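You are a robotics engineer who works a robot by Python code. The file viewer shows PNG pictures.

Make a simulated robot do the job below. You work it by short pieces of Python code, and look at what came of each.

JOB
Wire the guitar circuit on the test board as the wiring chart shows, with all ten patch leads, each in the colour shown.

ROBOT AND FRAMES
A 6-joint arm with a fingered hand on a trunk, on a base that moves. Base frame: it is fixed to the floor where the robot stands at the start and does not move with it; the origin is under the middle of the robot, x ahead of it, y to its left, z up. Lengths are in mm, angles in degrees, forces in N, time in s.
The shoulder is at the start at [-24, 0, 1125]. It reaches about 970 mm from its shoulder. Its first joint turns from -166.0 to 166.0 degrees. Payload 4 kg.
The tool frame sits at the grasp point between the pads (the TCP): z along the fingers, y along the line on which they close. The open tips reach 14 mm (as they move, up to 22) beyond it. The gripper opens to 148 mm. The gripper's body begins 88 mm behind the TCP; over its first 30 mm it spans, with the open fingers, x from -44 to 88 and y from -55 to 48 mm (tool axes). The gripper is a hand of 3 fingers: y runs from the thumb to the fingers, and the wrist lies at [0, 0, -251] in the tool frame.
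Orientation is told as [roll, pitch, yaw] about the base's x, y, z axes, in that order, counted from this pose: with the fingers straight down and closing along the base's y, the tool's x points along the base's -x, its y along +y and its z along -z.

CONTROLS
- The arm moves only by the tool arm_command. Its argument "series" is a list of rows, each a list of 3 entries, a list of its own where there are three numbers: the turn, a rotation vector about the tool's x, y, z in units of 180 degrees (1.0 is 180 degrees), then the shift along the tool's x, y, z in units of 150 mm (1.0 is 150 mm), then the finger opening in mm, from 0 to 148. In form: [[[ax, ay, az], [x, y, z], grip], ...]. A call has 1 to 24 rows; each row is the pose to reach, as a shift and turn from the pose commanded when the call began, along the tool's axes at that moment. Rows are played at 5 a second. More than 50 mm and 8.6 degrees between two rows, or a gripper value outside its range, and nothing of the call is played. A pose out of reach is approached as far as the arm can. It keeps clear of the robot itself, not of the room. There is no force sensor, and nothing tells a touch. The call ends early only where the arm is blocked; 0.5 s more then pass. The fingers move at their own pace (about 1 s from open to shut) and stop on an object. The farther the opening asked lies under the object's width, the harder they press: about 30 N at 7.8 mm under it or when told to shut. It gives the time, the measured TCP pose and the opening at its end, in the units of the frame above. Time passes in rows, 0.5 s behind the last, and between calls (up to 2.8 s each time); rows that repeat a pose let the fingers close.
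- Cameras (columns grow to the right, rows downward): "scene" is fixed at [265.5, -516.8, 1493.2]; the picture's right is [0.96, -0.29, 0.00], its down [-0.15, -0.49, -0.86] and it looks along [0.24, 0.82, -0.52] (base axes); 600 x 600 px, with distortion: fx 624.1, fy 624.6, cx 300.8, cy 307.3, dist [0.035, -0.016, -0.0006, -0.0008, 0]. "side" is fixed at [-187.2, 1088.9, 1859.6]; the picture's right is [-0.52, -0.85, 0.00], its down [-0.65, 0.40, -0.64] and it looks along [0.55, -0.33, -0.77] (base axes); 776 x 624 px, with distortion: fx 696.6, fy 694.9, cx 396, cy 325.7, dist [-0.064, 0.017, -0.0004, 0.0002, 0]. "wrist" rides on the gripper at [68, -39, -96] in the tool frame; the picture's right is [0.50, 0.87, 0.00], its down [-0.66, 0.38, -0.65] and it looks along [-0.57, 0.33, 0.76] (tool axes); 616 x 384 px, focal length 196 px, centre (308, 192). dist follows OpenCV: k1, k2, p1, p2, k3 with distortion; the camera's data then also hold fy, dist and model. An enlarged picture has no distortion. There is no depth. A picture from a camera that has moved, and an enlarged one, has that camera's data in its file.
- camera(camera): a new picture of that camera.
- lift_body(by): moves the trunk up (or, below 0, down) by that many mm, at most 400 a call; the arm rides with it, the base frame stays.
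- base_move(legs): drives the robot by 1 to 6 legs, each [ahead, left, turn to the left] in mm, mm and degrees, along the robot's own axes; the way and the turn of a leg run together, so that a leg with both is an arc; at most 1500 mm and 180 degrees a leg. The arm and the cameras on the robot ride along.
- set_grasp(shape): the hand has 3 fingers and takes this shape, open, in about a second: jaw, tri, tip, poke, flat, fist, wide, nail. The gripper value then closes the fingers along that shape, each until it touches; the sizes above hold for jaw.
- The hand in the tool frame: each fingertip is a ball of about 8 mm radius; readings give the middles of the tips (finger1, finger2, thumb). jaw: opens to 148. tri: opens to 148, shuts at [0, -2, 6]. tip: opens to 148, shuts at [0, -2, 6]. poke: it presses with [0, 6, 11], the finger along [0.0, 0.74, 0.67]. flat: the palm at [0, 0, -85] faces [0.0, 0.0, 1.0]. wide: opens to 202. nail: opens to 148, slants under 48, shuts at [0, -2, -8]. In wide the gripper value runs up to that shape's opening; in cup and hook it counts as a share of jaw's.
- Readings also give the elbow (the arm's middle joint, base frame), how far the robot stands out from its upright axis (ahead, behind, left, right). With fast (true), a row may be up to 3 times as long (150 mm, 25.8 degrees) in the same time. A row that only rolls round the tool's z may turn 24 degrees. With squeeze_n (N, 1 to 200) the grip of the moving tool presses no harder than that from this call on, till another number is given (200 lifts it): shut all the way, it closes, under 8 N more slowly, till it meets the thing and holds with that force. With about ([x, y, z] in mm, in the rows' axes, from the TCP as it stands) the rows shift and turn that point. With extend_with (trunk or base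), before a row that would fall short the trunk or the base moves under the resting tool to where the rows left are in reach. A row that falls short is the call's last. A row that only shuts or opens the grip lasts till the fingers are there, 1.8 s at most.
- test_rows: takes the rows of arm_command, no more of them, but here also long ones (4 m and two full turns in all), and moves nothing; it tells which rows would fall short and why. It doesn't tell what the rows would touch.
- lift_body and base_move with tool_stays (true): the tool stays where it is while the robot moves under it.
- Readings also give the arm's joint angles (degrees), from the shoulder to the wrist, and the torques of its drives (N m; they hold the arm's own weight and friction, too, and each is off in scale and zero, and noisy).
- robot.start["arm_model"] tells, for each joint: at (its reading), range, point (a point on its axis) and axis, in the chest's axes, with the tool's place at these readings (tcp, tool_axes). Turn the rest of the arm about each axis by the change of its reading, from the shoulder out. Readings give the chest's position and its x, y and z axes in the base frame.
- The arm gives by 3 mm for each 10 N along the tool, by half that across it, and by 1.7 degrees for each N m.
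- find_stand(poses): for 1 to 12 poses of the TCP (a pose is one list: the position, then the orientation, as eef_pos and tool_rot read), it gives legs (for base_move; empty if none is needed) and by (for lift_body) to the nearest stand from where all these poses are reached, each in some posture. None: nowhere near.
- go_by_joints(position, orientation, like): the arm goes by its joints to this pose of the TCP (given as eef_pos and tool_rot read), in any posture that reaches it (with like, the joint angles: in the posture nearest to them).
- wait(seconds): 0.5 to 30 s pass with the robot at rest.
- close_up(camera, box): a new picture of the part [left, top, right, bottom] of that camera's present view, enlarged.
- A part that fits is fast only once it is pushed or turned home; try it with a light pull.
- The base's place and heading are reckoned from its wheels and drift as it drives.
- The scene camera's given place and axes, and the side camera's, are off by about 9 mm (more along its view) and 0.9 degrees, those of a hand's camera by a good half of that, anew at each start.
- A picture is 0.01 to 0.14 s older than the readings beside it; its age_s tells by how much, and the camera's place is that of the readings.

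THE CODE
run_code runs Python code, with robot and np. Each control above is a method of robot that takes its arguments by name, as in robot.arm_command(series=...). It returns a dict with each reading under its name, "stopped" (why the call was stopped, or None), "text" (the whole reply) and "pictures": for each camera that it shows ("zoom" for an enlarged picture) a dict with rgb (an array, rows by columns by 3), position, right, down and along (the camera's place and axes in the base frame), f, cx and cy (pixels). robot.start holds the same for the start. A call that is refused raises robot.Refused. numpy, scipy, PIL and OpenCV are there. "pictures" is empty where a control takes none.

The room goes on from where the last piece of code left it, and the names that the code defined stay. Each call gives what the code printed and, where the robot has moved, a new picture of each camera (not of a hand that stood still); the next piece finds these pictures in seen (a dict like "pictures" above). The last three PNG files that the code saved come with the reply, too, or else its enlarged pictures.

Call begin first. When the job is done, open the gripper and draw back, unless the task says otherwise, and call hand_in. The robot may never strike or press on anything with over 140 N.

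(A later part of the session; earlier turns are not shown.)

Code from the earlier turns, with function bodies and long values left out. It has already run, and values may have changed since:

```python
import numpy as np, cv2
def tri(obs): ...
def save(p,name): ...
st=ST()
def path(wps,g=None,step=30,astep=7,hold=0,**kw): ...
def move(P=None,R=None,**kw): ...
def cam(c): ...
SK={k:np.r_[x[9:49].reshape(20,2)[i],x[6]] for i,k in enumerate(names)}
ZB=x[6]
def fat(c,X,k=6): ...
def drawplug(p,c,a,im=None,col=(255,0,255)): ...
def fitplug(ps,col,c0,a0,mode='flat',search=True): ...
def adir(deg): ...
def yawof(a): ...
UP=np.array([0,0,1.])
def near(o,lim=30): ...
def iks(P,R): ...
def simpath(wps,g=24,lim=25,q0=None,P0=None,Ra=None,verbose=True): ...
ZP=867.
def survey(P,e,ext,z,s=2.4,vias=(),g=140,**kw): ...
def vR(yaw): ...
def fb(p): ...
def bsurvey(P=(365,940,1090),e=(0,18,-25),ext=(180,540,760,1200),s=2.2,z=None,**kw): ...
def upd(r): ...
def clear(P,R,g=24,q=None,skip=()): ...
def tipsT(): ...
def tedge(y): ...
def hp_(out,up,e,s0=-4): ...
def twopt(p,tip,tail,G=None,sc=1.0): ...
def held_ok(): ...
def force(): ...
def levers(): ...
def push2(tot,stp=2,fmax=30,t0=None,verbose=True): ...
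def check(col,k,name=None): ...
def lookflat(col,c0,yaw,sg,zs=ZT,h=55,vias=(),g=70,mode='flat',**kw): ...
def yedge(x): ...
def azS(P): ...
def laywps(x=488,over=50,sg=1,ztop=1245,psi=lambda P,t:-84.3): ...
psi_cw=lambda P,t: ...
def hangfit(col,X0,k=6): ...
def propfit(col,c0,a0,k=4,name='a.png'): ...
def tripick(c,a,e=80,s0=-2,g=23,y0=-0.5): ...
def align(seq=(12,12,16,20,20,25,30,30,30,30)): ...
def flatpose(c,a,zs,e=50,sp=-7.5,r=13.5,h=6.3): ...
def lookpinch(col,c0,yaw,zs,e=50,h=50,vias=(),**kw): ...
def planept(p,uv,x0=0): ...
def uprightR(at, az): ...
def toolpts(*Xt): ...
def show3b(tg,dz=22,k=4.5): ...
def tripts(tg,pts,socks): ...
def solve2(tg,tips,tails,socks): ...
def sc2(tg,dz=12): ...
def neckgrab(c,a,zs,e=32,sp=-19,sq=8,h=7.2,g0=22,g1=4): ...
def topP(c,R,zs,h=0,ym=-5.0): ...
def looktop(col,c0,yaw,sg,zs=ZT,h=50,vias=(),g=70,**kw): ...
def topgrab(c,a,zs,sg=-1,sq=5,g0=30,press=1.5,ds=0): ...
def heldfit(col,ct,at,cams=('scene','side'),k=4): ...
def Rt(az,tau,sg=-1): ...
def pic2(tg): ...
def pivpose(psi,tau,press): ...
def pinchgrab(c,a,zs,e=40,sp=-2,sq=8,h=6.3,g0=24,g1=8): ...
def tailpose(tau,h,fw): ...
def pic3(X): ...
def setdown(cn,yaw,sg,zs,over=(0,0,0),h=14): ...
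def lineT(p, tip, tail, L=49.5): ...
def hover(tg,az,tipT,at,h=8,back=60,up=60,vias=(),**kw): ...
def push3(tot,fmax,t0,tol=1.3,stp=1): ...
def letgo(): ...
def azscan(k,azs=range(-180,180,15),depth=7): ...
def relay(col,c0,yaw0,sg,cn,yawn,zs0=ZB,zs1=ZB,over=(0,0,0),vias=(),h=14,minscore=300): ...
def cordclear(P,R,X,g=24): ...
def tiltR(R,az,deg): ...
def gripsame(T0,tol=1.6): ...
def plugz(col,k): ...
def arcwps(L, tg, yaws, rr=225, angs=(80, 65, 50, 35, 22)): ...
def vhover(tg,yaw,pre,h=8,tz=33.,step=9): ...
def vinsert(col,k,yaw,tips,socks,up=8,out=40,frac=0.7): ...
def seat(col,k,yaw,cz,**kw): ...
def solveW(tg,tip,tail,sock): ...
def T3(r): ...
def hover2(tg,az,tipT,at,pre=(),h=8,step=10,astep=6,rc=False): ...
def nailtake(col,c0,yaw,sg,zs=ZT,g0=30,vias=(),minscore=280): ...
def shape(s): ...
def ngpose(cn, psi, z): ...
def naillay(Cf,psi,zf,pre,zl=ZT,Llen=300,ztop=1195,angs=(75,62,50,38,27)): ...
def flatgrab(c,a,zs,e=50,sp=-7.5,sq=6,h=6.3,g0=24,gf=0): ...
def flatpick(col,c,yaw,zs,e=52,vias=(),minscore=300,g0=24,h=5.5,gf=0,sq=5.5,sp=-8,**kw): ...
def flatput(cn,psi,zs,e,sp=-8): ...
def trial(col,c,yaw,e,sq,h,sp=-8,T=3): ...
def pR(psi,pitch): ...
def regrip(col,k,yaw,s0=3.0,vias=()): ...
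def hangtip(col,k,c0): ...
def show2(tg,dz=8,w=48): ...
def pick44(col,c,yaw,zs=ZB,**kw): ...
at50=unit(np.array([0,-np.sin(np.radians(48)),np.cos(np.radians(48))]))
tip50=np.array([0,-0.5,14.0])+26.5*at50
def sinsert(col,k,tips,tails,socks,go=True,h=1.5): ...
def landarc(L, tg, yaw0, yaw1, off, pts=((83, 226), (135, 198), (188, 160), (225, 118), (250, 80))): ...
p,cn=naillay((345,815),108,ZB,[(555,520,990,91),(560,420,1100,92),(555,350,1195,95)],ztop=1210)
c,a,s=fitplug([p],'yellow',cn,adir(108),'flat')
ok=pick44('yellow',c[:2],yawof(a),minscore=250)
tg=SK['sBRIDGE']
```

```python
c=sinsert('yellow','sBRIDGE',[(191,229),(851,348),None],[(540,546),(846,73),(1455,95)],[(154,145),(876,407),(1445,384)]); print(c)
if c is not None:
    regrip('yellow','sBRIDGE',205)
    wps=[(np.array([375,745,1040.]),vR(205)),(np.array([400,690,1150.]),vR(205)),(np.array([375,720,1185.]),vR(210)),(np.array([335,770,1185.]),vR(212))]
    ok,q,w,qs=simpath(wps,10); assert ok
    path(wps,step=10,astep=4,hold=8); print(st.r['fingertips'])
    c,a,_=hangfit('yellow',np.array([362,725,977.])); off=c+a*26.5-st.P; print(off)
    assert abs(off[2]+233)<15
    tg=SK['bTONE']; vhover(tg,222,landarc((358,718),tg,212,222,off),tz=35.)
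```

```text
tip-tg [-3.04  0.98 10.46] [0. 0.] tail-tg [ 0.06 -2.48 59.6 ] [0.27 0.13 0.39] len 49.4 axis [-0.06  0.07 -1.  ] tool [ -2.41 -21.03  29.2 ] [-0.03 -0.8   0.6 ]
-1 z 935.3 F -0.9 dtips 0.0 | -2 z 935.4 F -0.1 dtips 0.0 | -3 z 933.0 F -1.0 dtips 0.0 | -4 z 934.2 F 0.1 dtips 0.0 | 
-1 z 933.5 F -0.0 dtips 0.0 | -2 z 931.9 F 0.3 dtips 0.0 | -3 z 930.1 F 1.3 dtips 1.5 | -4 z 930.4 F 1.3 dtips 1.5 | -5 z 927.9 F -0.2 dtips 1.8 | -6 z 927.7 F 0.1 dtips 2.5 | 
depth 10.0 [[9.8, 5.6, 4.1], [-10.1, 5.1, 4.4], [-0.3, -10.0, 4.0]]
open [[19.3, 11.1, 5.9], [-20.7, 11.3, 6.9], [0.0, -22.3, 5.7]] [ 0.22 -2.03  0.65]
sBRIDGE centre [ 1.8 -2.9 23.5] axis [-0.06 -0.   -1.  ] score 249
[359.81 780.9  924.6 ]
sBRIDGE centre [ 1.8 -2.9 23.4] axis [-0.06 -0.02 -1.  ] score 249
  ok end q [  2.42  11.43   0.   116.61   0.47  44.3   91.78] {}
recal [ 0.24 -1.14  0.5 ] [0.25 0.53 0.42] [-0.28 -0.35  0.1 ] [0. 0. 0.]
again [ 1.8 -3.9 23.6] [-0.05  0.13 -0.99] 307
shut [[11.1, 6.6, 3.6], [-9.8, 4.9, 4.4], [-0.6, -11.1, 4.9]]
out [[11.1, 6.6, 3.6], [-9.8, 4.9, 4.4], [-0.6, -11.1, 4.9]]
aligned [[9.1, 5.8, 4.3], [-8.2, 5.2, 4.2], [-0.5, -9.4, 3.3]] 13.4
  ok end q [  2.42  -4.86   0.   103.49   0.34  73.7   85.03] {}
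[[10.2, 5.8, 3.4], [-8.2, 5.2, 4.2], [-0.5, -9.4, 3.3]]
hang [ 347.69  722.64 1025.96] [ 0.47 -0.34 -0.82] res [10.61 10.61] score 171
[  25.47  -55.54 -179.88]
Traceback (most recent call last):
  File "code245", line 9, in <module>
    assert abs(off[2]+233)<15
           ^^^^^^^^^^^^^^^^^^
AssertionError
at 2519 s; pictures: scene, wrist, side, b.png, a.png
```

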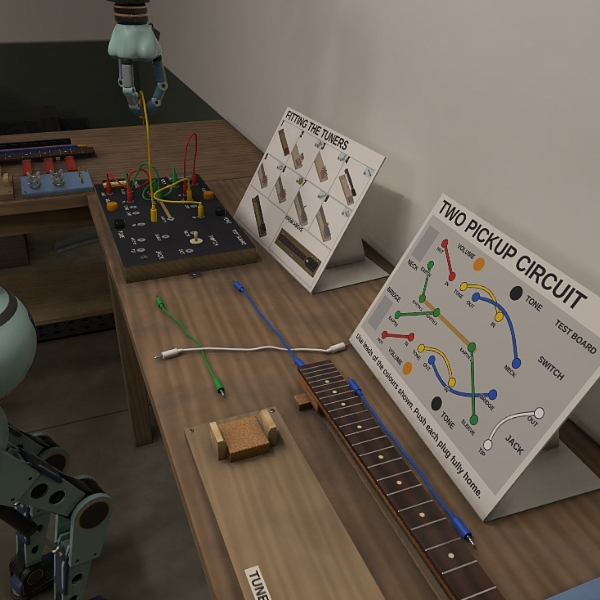

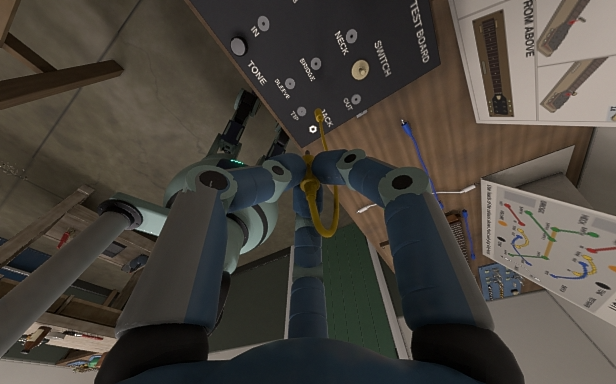

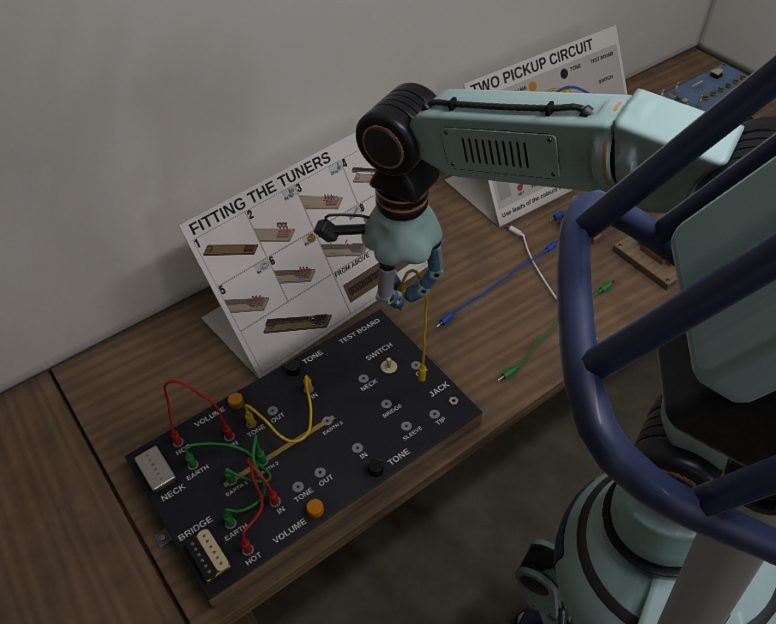

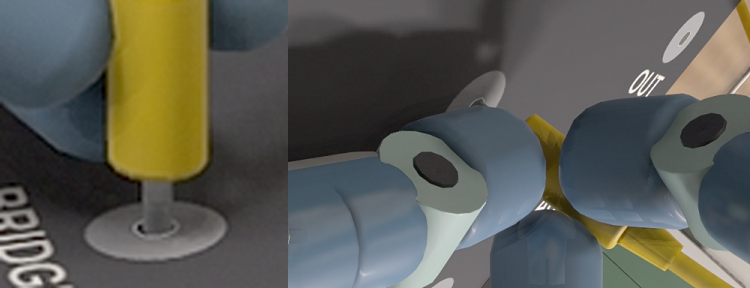

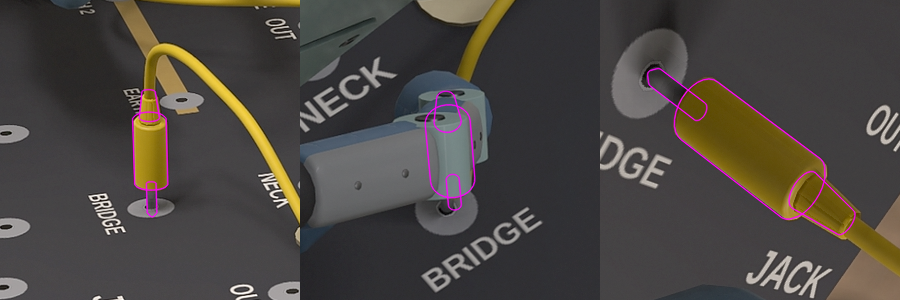

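```python
def hang2(col,X0):
    pp=[fb(fat('side',X0,6)),fb(fat('scene',X0,6))]
    c,a,s=fitplug(pp,col,X0,-UP,'free'); print('hang',c,a,round(s)); return c,a,s
X0,e=tri([(fb(cam('scene')) if 0 else fb(seen['scene']),(153.5,215)),(fb(seen['side']),(423,374))]); print(X0,e)
c,a,s=hang2('yellow',X0); off=c+a*26.5-st.P; print(off)
assert abs(off[2]+233)<15
tg=SK['bTONE']; vhover(tg,222,landarc((358,718),tg,212,222,off),tz=35.)
```

```text
[323.61 726.41 991.4 ] [6.19 6.19]
hang [343.84 721.14 975.53] [-0.02  0.02 -1.  ] 311
[   8.76  -47.66 -235.16]
  ok end q [-21.53  24.72   0.   102.55  -3.92  45.65 101.62] {'plugs': (19.0, 'tip2')}
[[10.1, 5.1, 2.6], [-8.2, 5.2, 4.2], [-0.5, -9.4, 3.3]]
recal [-0.01  0.36  0.04] [0.51 0.78 0.36] [ 0.21 -0.08 -0.2 ] [0. 0. 0.]
at 2539 s; pictures: scene, wrist, side, a.png
```

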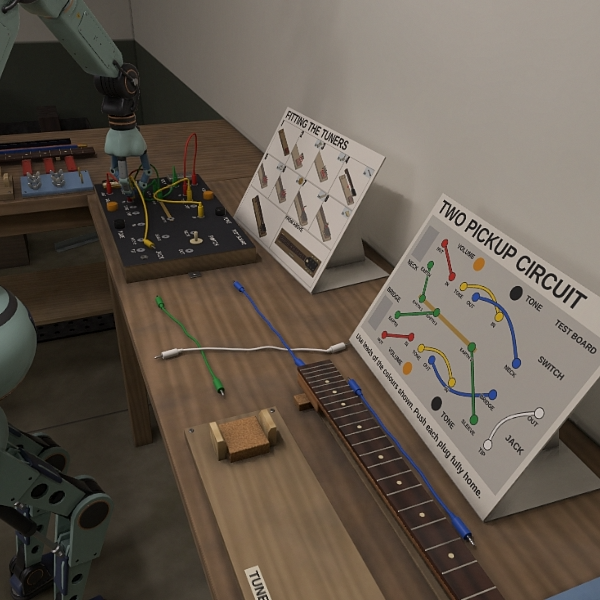

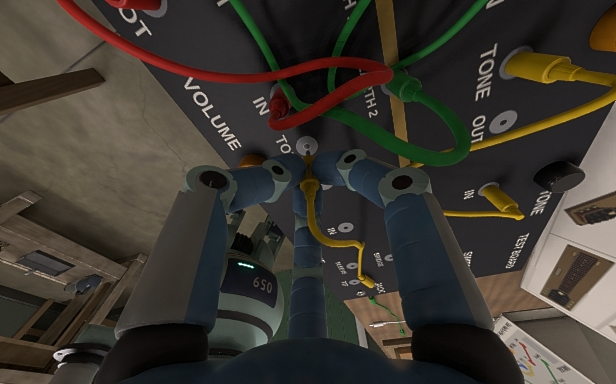

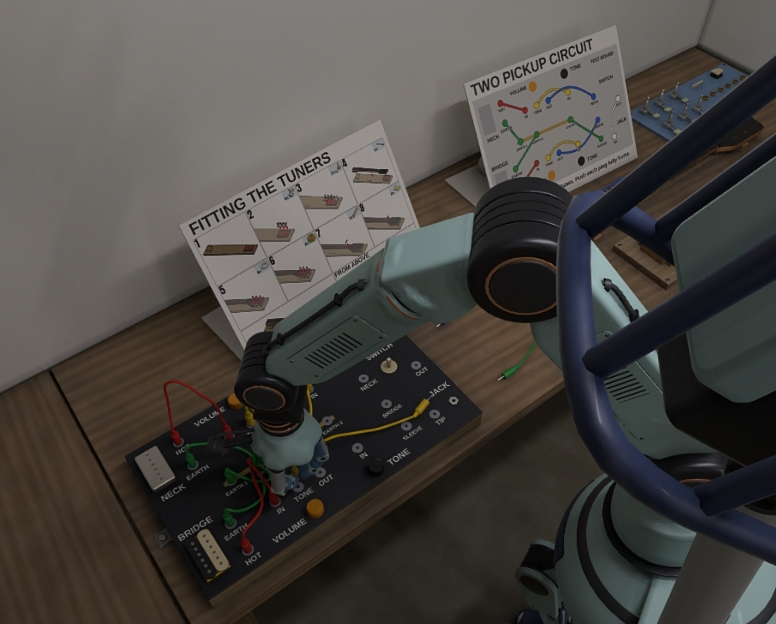

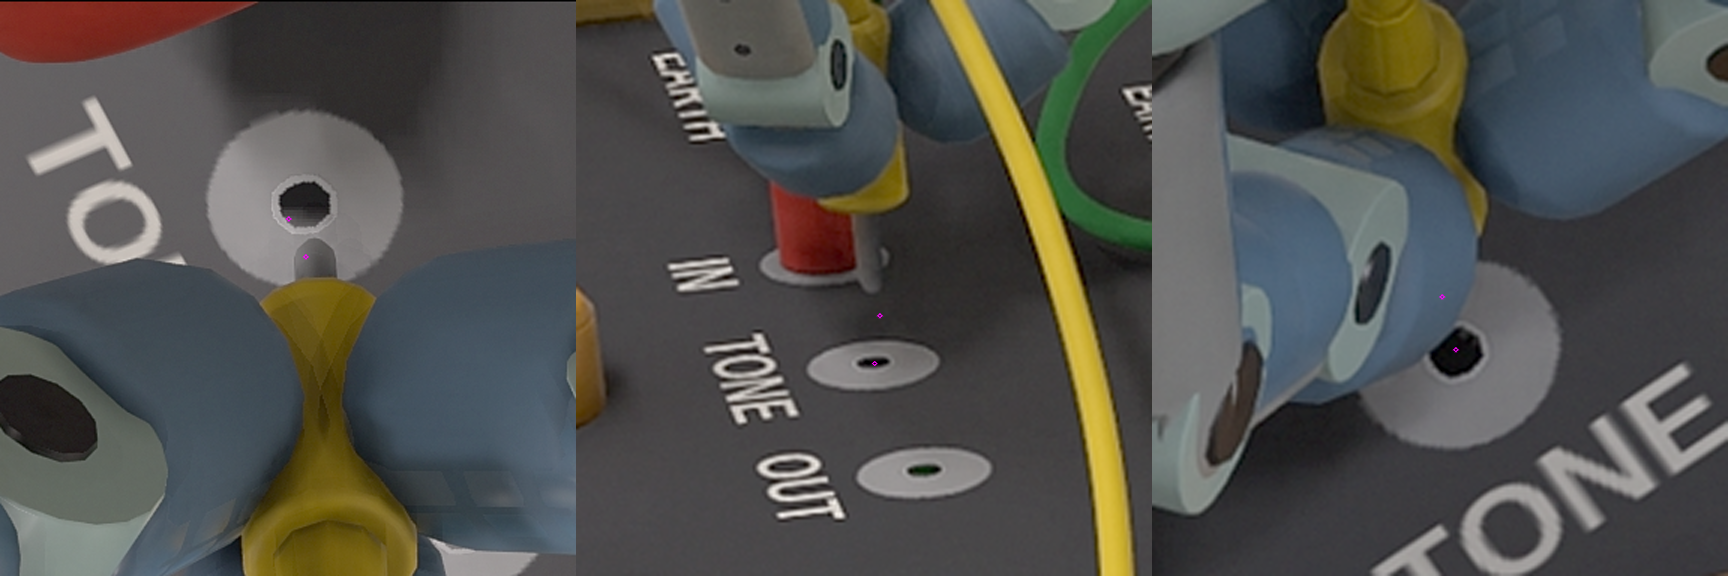

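```python
ok=vinsert('yellow','bTONE',222,[(315,249),(871,291),None],[(304,203),(873,363),None],up=4,out=45)
if ok:
    move(st.Pc+[0,-10,50],step=10); move(st.Pc+[10,-30,60],step=12)
    T=bsurvey(P=(350,820,1090),e=(0,15,-25),ext=(230,480,660,1020),s=2.2); save(T[1],'b.png')
```

```text
tip-tg [1.07 0.75 9.97] res [0.17 0.17] tip tool [ 0.46 -1.06 31.92] ang [2.2 0.9] world axis [-0.01  0.04 -1.  ]
2:-0 4:-0 6:1 8:4 10:2 12:4 14:7 16:10 18:9 20:9 22:15 [[10.1, 6.1, 3.1], [-7.5, 5.9, 3.9], [-0.7, -9.8, 2.8]]
clear {'plugs': (10.1, 'f2')}
  ok end q [-21.38  25.92   0.   102.92  -4.    44.09 101.6 ] {'plugs': (9.3, 'tip2')}
err [-0.9  0.2 -0.6]
shut [[7.8, 5.4, 6.5], [-6.7, 4.7, 6.5], [-0.2, -8.6, 6.4]]
0.7:4 0.5:6 0.3:11 0.1:14 0.7:20 [[7.8, 5.4, 6.5], [-7.2, 3.9, 6.3], [0.1, -7.7, 6.3]]
open [[21.3, 12.6, 5.2], [-21.7, 12.6, 6.3], [0.4, -25.8, 5.7]] [-0.2  0.3  1.2]
bTONE centre [ 0.1  -0.11 13.35] axis [ 0.    0.01 -1.  ] score 281
  ok end q [  4.16  10.62   0.   100.76  12.75  71.11 -44.86] {}
at 2577 s; pictures: scene, wrist, side, a.png, b.png
```

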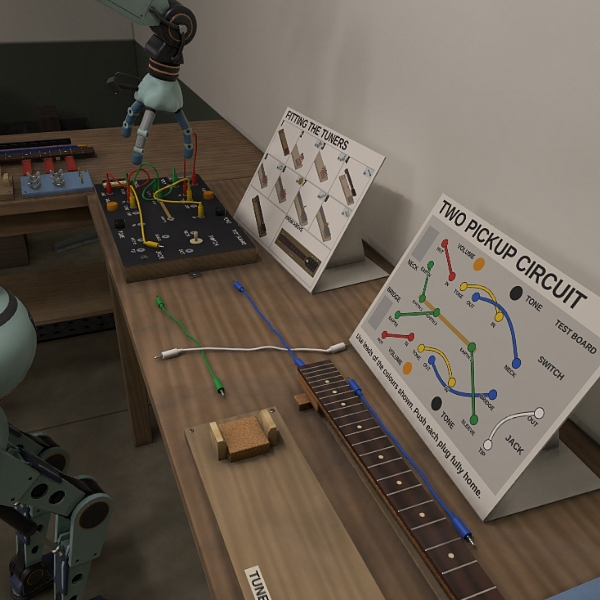

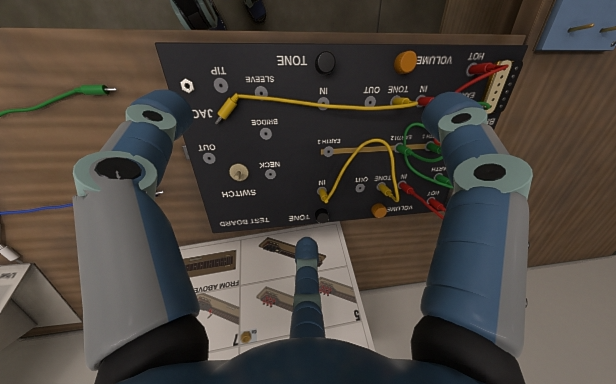

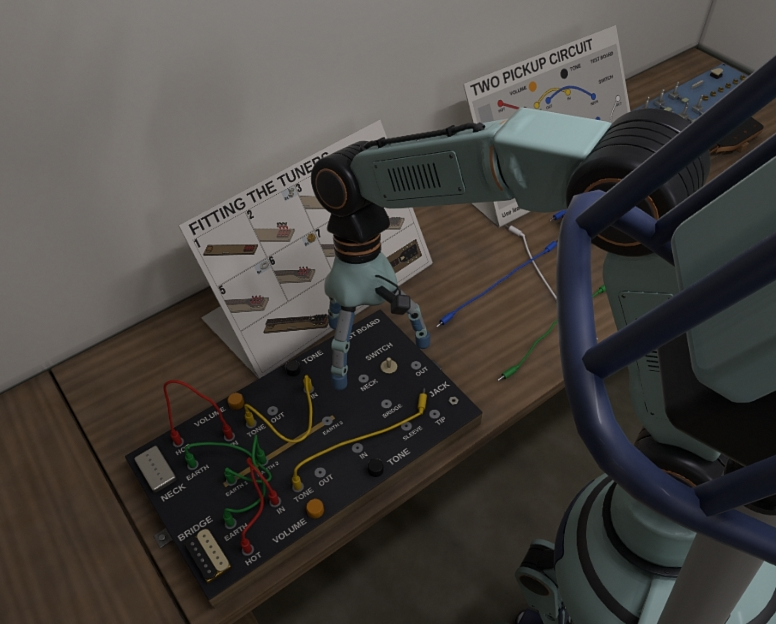

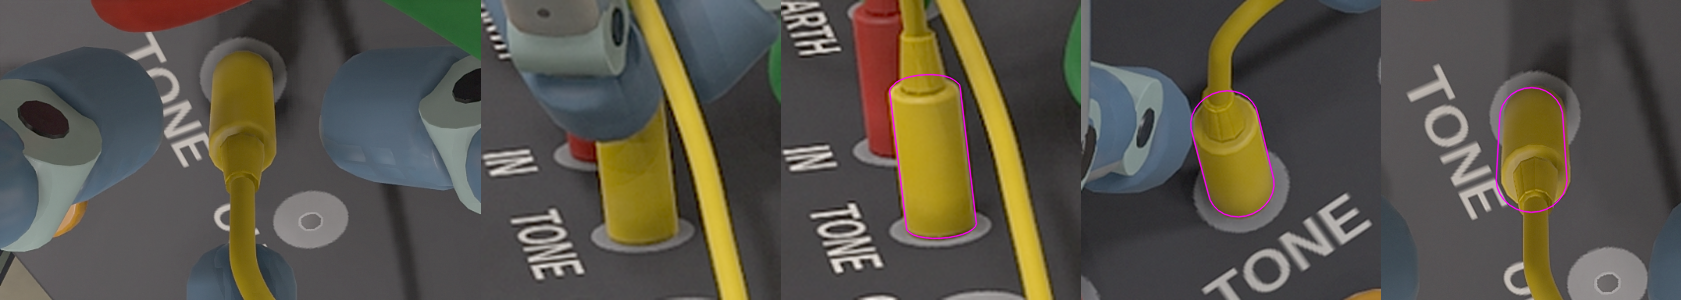

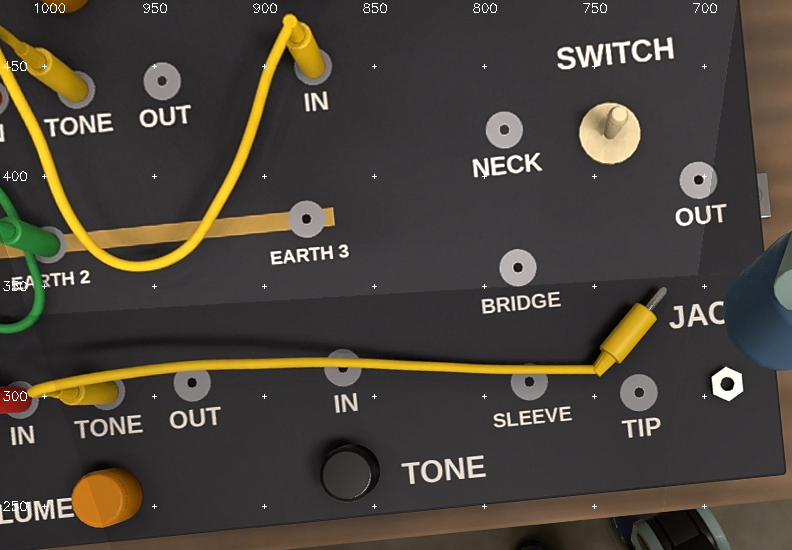

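```python
ok=pick44('yellow',(329,734),-39,minscore=250); print(ok)
tg=SK['sBRIDGE']
if ok: hover2(tg,-75,tip50,at50,[(np.array([338,750,945.]),pR(-65,5)),(np.array([350,775,958.]),pR(-75,40))],h=9)
```

```text
pre {'board': (-0.1, 'f1')} [array([-23.,  25.,   0., 137., -79.,  50., -14.]), array([-23.,  25.,   0., 137., 101., -50., 165.])]
  ok end q [-27.18  16.1    0.   136.98 -69.18  54.09 -24.54] {}
plug [325.72 735.61 907.11] yaw -40.0 score 360 {'board': (-0.1, 'f1')} q [-27.   16.1   0.  137.  -69.2  53.8 -24.7]
recal [-0.1  -0.04  0.52] [0.11 0.5  0.35] [0.07 0.2  0.  ] [0.03 0.03 0.  ]
again [325.39 734.83 907.11] -39.95835756365894
bias [ 0.7 -0.1  0.5] tips z [ 5.9  6.3 27.8]
shut [[12.0, 5.5, 4.0], [-12.0, 5.6, 3.9], [0.2, -13.2, 3.8]] tips z [ 7.9  7.8 21.4]
lifted [[12.0, 5.5, 4.0], [-11.2, 5.2, 4.4], [0.2, -13.2, 3.8]]
True
  ok end q [  28.63   27.9     0.    119.68   60.59   61.11 -152.33] {'board': (24.9, 'f0')}
[[11.3, 4.7, 3.8], [-11.2, 5.2, 4.4], [0.2, -13.2, 3.8]] [ 0.4 -0.7 -0.1] [  28.5   27.9    0.   119.7   60.5   60.9 -152.4]
at 2609 s; pictures: scene, wrist, side, b.png, a.png
```

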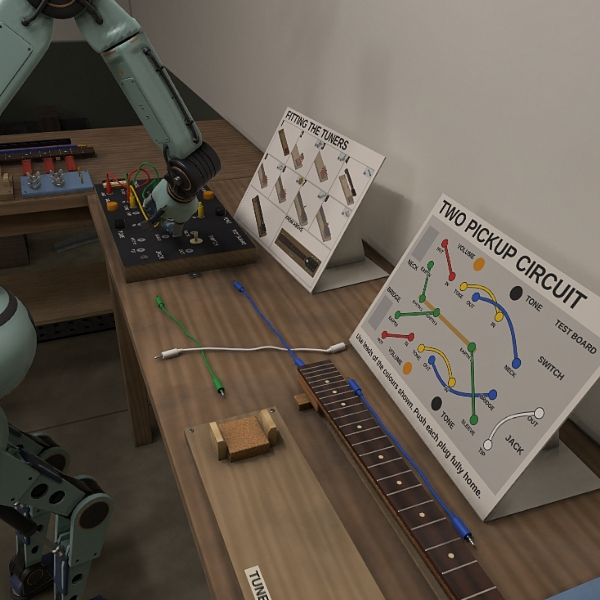

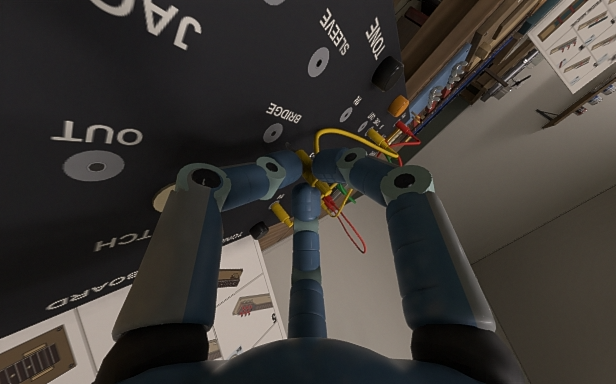

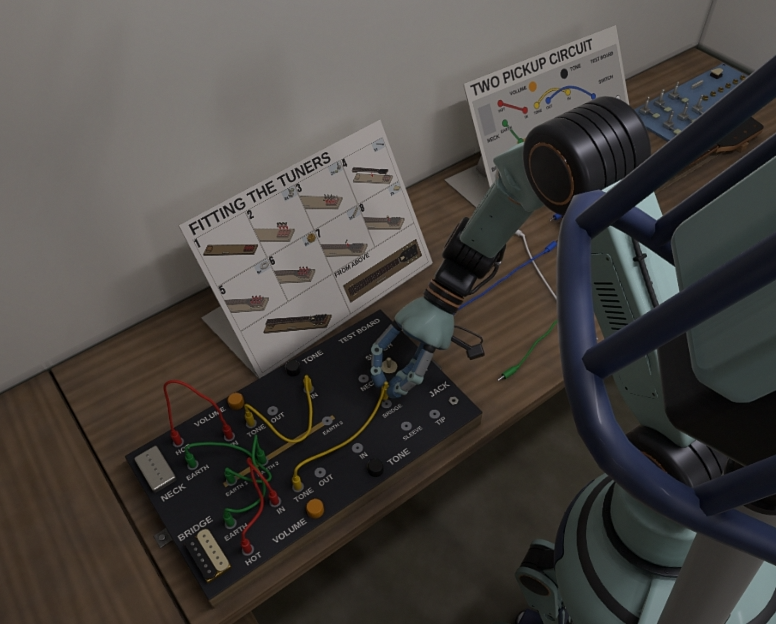

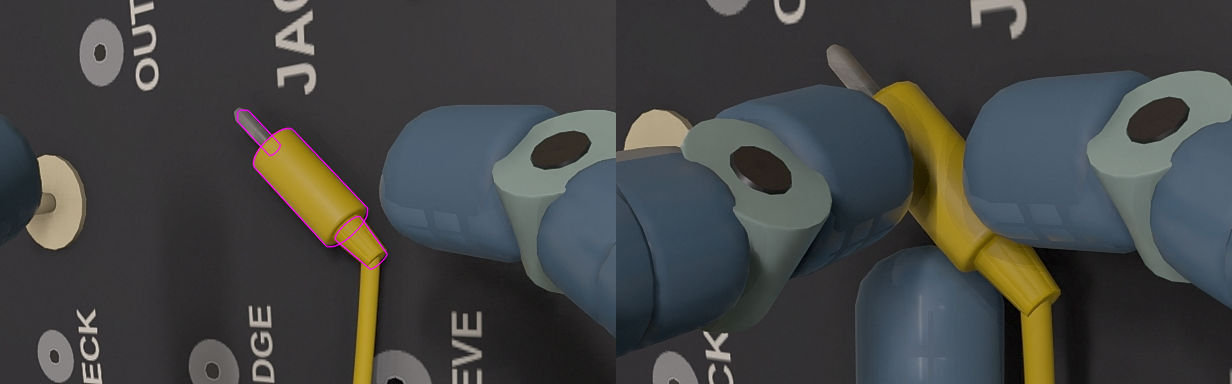

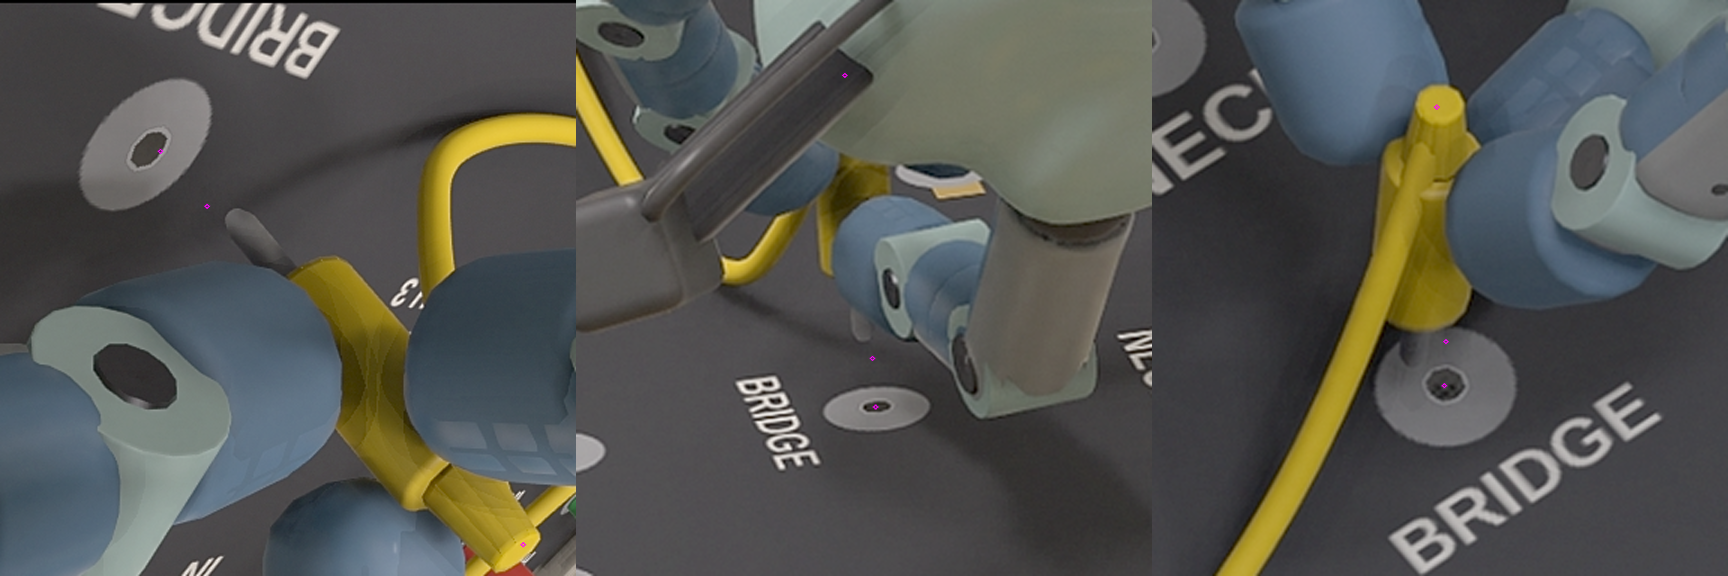

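```python
c=sinsert('yellow','sBRIDGE',[(232,213),(862,341),(1414,362)],[(519,550),None,(1440,104)],[(148,148),(876,407),(1445,385)]); print(c)
if c is not None:
    regrip('yellow','sBRIDGE',45)
    tg=SK['btIN']
    pre=[(np.array([370,810,968.]),vR(50)),(np.array([375,865,965.]),vR(70)),(np.array([345,872,960.]),vR(70))]
    vhover(tg,62,pre,tz=35.)
```

```text
tip-tg [-0.81  4.66  9.98] [0.22 0.14 0.08] tail-tg [-0.1  -0.42 59.49] [0.22 0.22] len 49.8 axis [-0.01  0.1  -0.99] tool [ -0.38 -15.85  34.92] [-0.01 -0.67  0.75]
-1 z 938.8 F 0.5 dtips 0.0 | -2 z 937.8 F 0.1 dtips 0.0 | -3 z 937.0 F 0.8 dtips 0.0 | -4 z 934.8 F 0.9 dtips 0.0 | 
-1 z 935.2 F 1.2 dtips 0.0 | -2 z 934.1 F 2.1 dtips 0.0 | -3 z 933.8 F 2.5 dtips 1.1 | -4 z 932.9 F 2.6 dtips 0.8 | -5 z 932.5 F 3.0 dtips 0.8 | -6 z 930.3 F 2.7 dtips 0.8 | 
depth 10.0 [[10.5, 5.4, 4.2], [-11.2, 5.2, 4.4], [0.2, -13.2, 3.8]]
open [[20.1, 12.0, 5.7], [-19.9, 12.1, 5.8], [-0.6, -22.7, 6.4]] [0.29 0.79 0.56]
sBRIDGE centre [ 1.6 -3.2 23.9] axis [-0.04  0.14 -0.99] score 349
[359.63 780.58 925.05]
sBRIDGE centre [ 1.6 -3.2 23.9] axis [-0.04  0.14 -0.99] score 349
  ok end q [   2.56   11.14    0.    116.76    0.49   44.43 -108.36] {}
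recal [0.44 0.34 1.03] [0.48 0.38 0.64] [-0.07  0.07  0.2 ] [0. 0. 0.]
again [ 1.7 -1.3 22.8] [-0.05  0.11 -0.99] 309
shut [[8.8, 5.3, 3.7], [-10.6, 5.2, 4.0], [-0.2, -12.9, 4.6]]
out [[8.8, 5.3, 3.7], [-10.6, 5.2, 4.0], [-0.2, -12.9, 4.6]]
aligned [[8.0, 3.6, 5.0], [-9.1, 7.1, 3.9], [-0.2, -10.7, 4.8]] 7.8
  ok end q [ -10.87   16.05    0.    117.21   -2.28   39.23 -109.94] {}
[[8.0, 3.6, 5.0], [-9.1, 7.1, 3.9], [-0.2, -10.7, 4.8]]
recal [-0.13  0.08 -1.19] [0.32 0.4  0.68] [-0.18  0.09  0.2 ] [0. 0. 0.]
at 2651 s; pictures: scene, wrist, side, b.png, a.png
```

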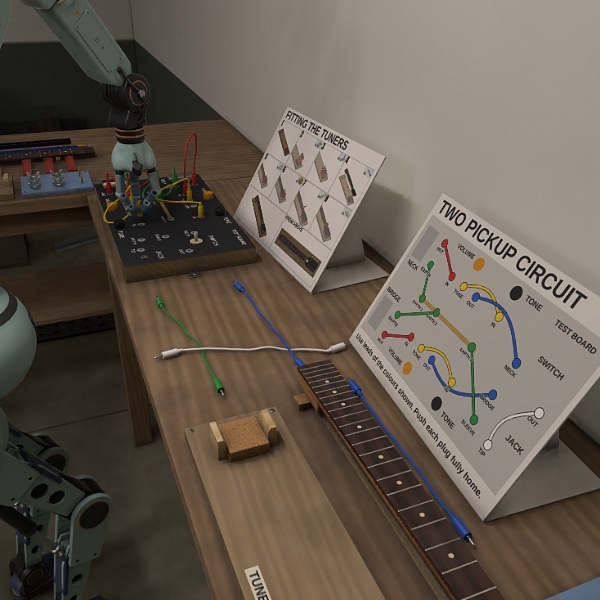

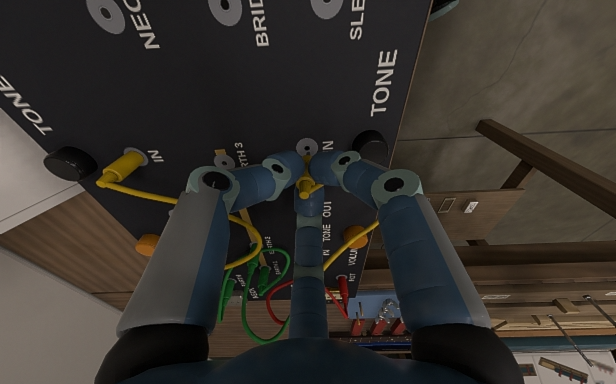

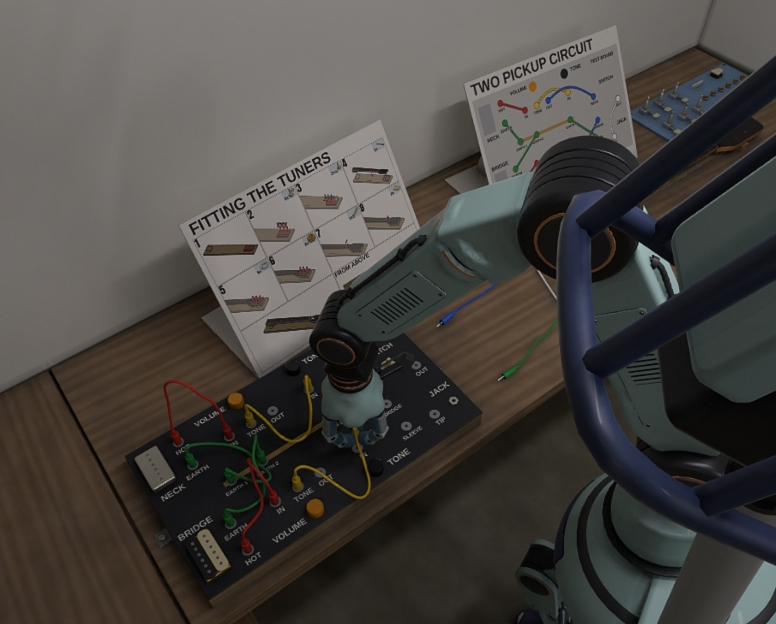

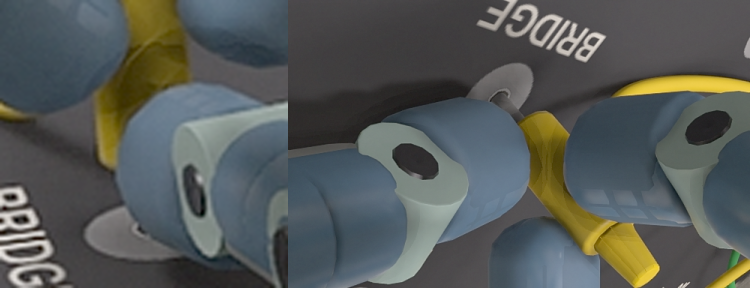

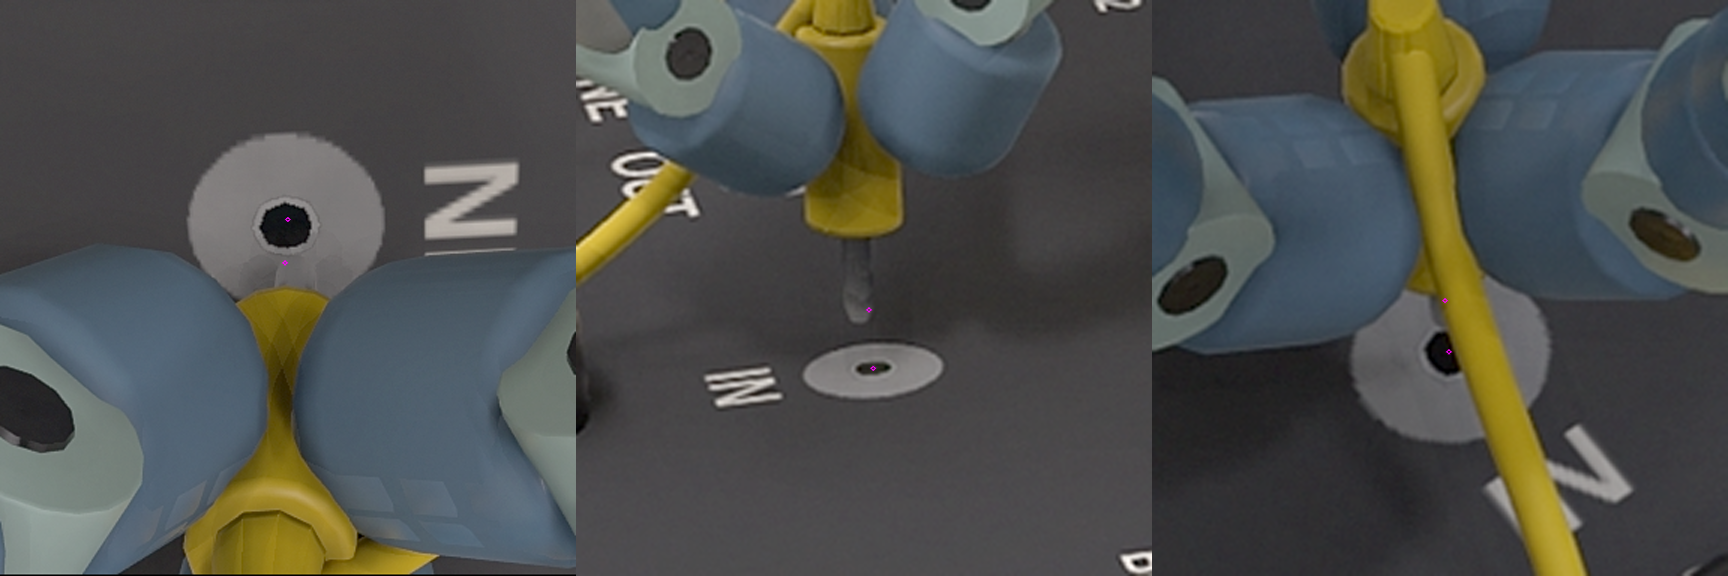

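```python
ok=vinsert('yellow','btIN',62,[(296,268),(857,322),None],[(286,224),(873,369),None],up=4,out=45)
if ok:
    move(st.Pc+[5,-10,50],step=10); move(st.Pc+[20,-20,50],step=12)
    T=survey([425,430,1060],[0,15,-30],(270,680,200,660),ZP,vias=[[400,700,1090]],s=1.8); save(T[1],'b.png')
```

```text
tip-tg [-1.07  0.84  6.25] res [0.21 0.21] tip tool [-0.34  1.72 36.9 ] ang [-3.  -0.6] world axis [-0.04  0.03 -1.  ]
2:1 4:1 6:3 8:4 10:3 12:5 14:8 16:9 18:12 20:10 22:13 24:18 [[8.0, 4.7, 3.7], [-9.1, 7.1, 3.9], [-0.2, -10.1, 4.5]]
clear {'knobs': (15.4, 'tip0')}
  ok end q [ -10.88   17.61    0.    117.52   -2.38   37.36 -109.81] {'knobs': (18.3, 'tip0')}
err [-0.4 -0.8 -0. ]
shut [[6.6, 3.9, 6.0], [-7.4, 6.3, 5.7], [0.0, -8.0, 6.0]]
1.5:4 1.2:7 0.3:10 -0.2:14 0.5:21 [[7.1, 3.7, 5.0], [-8.0, 5.3, 5.9], [0.0, -7.9, 5.2]]
open [[21.8, 13.1, 5.8], [-22.3, 13.1, 5.3], [0.1, -25.0, 6.0]] [ 0.  -0.4  0.5]
btIN centre [-0.28  0.13 13.72] axis [ 0.01 -0.   -1.  ] score 290
  ok end q [ 52.54  23.91   0.    90.23   7.96  76.33 -86.48] {}
at 2685 s; pictures: scene, wrist, side, a.png, b.png
```

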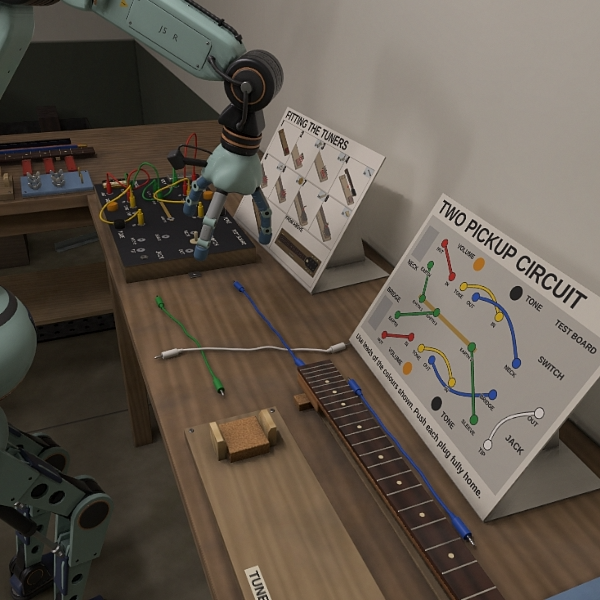

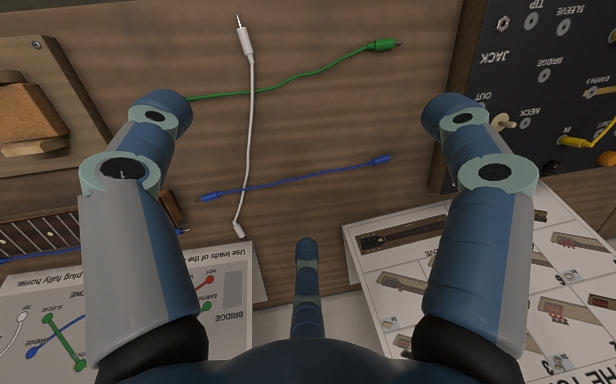

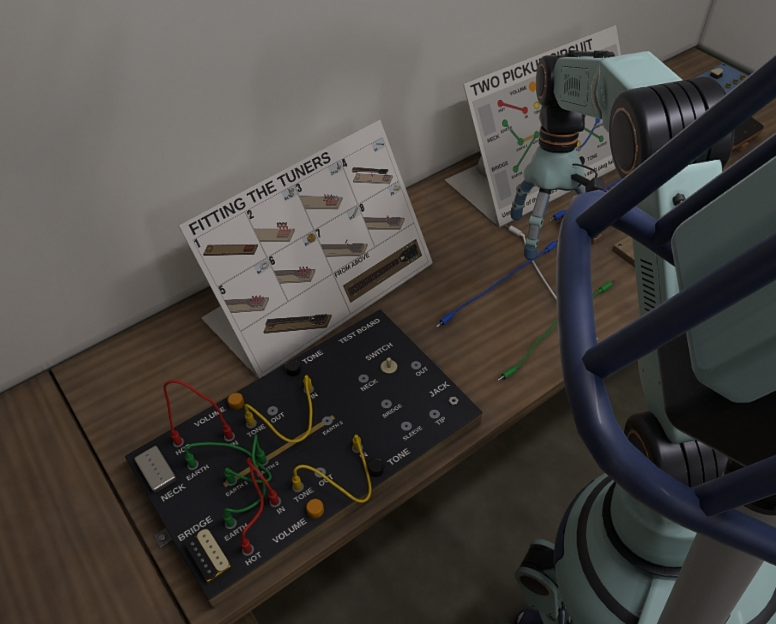

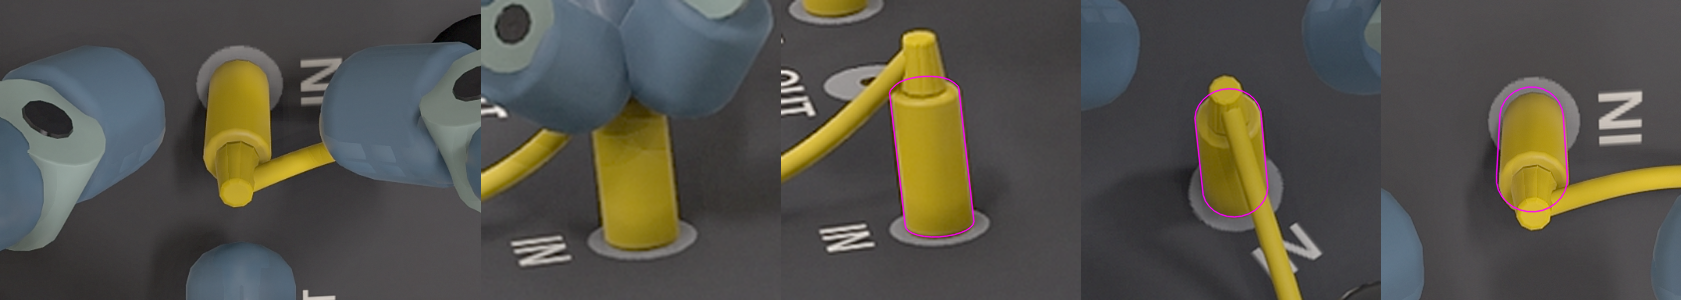

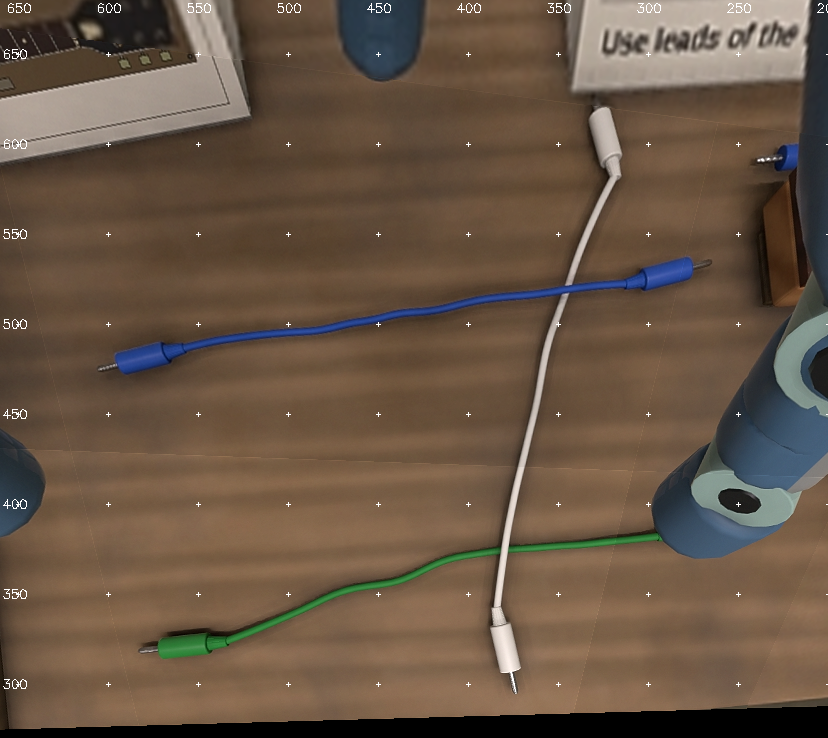

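```python
def azscan2(k,azs,gam=(46,57),depth=6):
    for az in azs:
        o=[]
        for g_ in gam:
            at=np.array([0,-np.sin(np.radians(g_)),np.cos(np.radians(g_))]); tt=np.array([0,-0.5,13.5])+26.5*at
            Rv=uprightR(at,az); Pv=SK[k]-UP*depth-Rv@tt; qs=iks(Pv,Rv); qs=[q for q in qs if q[5]>0]
            o.append((qs[0][[0,3,4,5,6]].round().astype(int).tolist() if qs else None,{a:b for a,b in near(clear(Pv,Rv,10),20).items() if a!='board'}))
        print(k,az,*o)
azscan2('sBRIDGE',range(50,150,15))
azscan2('SLEEVE',range(30,180,30))
azscan2('sOUT',list(range(-120,30,20))+[110,130,150])
azscan2('TIP',list(range(-100,0,20))+[60,90,120,140])
```

```text
sBRIDGE 50 ([-5, 79, -12, 92, 169], {}) ([-6, 69, -13, 105, 169], {'plugs': (8.2, 'palm')})
sBRIDGE 65 ([-9, 84, -19, 88, 163], {}) ([-11, 75, -22, 100, 163], {'plugs': (4.7, 'cam'), 'knobs': (17.9, 'cam')})
sBRIDGE 80 ([-14, 90, -27, 82, 158], {'plugs': (14.5, 'cam')}) ([-15, 83, -30, 93, 159], {'plugs': (-6.8, 'cam')})
sBRIDGE 95 ([-18, 99, -36, 75, 154], {}) ([-20, 93, -39, 85, 157], {'plugs': (19.4, 'cam')})
sBRIDGE 110 ([-21, 107, -45, 68, 153], {'plugs': (3.1, 'f2')}) ([-24, 103, -49, 77, 157], {'plugs': (-0.5, 'f2')})
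sBRIDGE 125 ([-23, 117, -56, 60, 153], {'plugs': (-1.4, 'f2')}) ([-27, 114, -60, 70, 159], {'plugs': (-7.4, 'f2')})
sBRIDGE 140 ([-25, 126, -70, 53, 155], {'plugs': (16.5, 'f2')}) ([-29, 125, -74, 64, 164], {'knobs': (11.4, 'f2'), 'plugs': (16.3, 'f2')})
SLEEVE 30 (None, {}) (None, {})
SLEEVE 60 ([-11, 93, -15, 84, 169], {}) ([-12, 85, -17, 95, 169], {'plugs': (13.0, 'cam')})
SLEEVE 90 ([-20, 105, -31, 74, 161], {'plugs': (-7.6, 'f2')}) ([-22, 98, -33, 85, 163], {'plugs': (-8.5, 'f2'), 'knobs': (18.8, 'f2')})
SLEEVE 120 ([-28, 121, -51, 62, 158], {'knobs': (1.7, 'f2')}) ([-31, 117, -53, 72, 163], {'knobs': (-4.8, 'f2')})
SLEEVE 150 ([-31, 138, -79, 51, 164], {}) (None, {})
sOUT -120 ([38, 139, 99, 47, -162], {}) (None, {})
sOUT -100 ([40, 127, 74, 54, -155], {}) ([44, 126, 78, 64, -164], {})
sOUT -80 ([39, 114, 56, 63, -153], {}) ([42, 111, 60, 72, -159], {})
sOUT -60 ([35, 102, 42, 73, -154], {}) ([38, 97, 45, 83, -157], {})
sOUT -40 ([30, 90, 30, 82, -158], {}) ([32, 83, 33, 93, -159], {})
sOUT -20 ([25, 81, 20, 90, -165], {}) ([26, 72, 22, 102, -165], {'switch': (19.9, 'f1')})
sOUT 0 (None, {}) (None, {'tchart': (6.5, 'body-251'), 'switch': (17.1, 'f1')})
sOUT 20 (None, {'switch': (16.0, 'f2')}) (None, {'tchart': (7.0, 'body-251'), 'switch': (11.9, 'f2')})
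sOUT 110 ([-10, 114, -53, 61, 151], {'switch': (19.1, 'f2')}) ([-14, 111, -57, 70, 157], {'switch': (15.8, 'f2')})
sOUT 130 ([-12, 127, -72, 51, 154], {}) ([-16, 125, -76, 62, 163], {'switch': (17.8, 'f0')})
sOUT 150 ([-10, 138, -98, 44, 162], {}) (None, {'plugs': (18.5, 'cam')})
TIP -100 ([39, 145, 85, 51, -170], {}) (None, {})
TIP -80 ([37, 134, 63, 56, -164], {}) ([41, 131, 65, 66, -171], {})
TIP -60 ([33, 122, 47, 63, -161], {}) ([36, 118, 49, 73, -166], {})
TIP -40 ([27, 112, 34, 71, -163], {}) ([29, 107, 36, 81, -165], {})
TIP -20 ([21, 104, 23, 77, -166], {}) ([22, 97, 24, 88, -168], {})
TIP 60 ([-7, 102, -18, 79, 167], {}) ([-8, 94, -19, 90, 168], {})
TIP 90 ([-17, 113, -34, 69, 161], {}) ([-19, 108, -36, 79, 164], {'plugs': (10.4, 'palm')})
TIP 120 ([-24, 129, -55, 58, 161], {'plugs': (14.4, 'cam')}) ([-28, 126, -57, 68, 168], {'plugs': (-7.5, 'cam')})
TIP 140 ([-27, 141, -75, 52, 166], {}) (None, {'knobs': (13.0, 'cam')})
at 2685 s; pictures: none, as the robot has not moved
```

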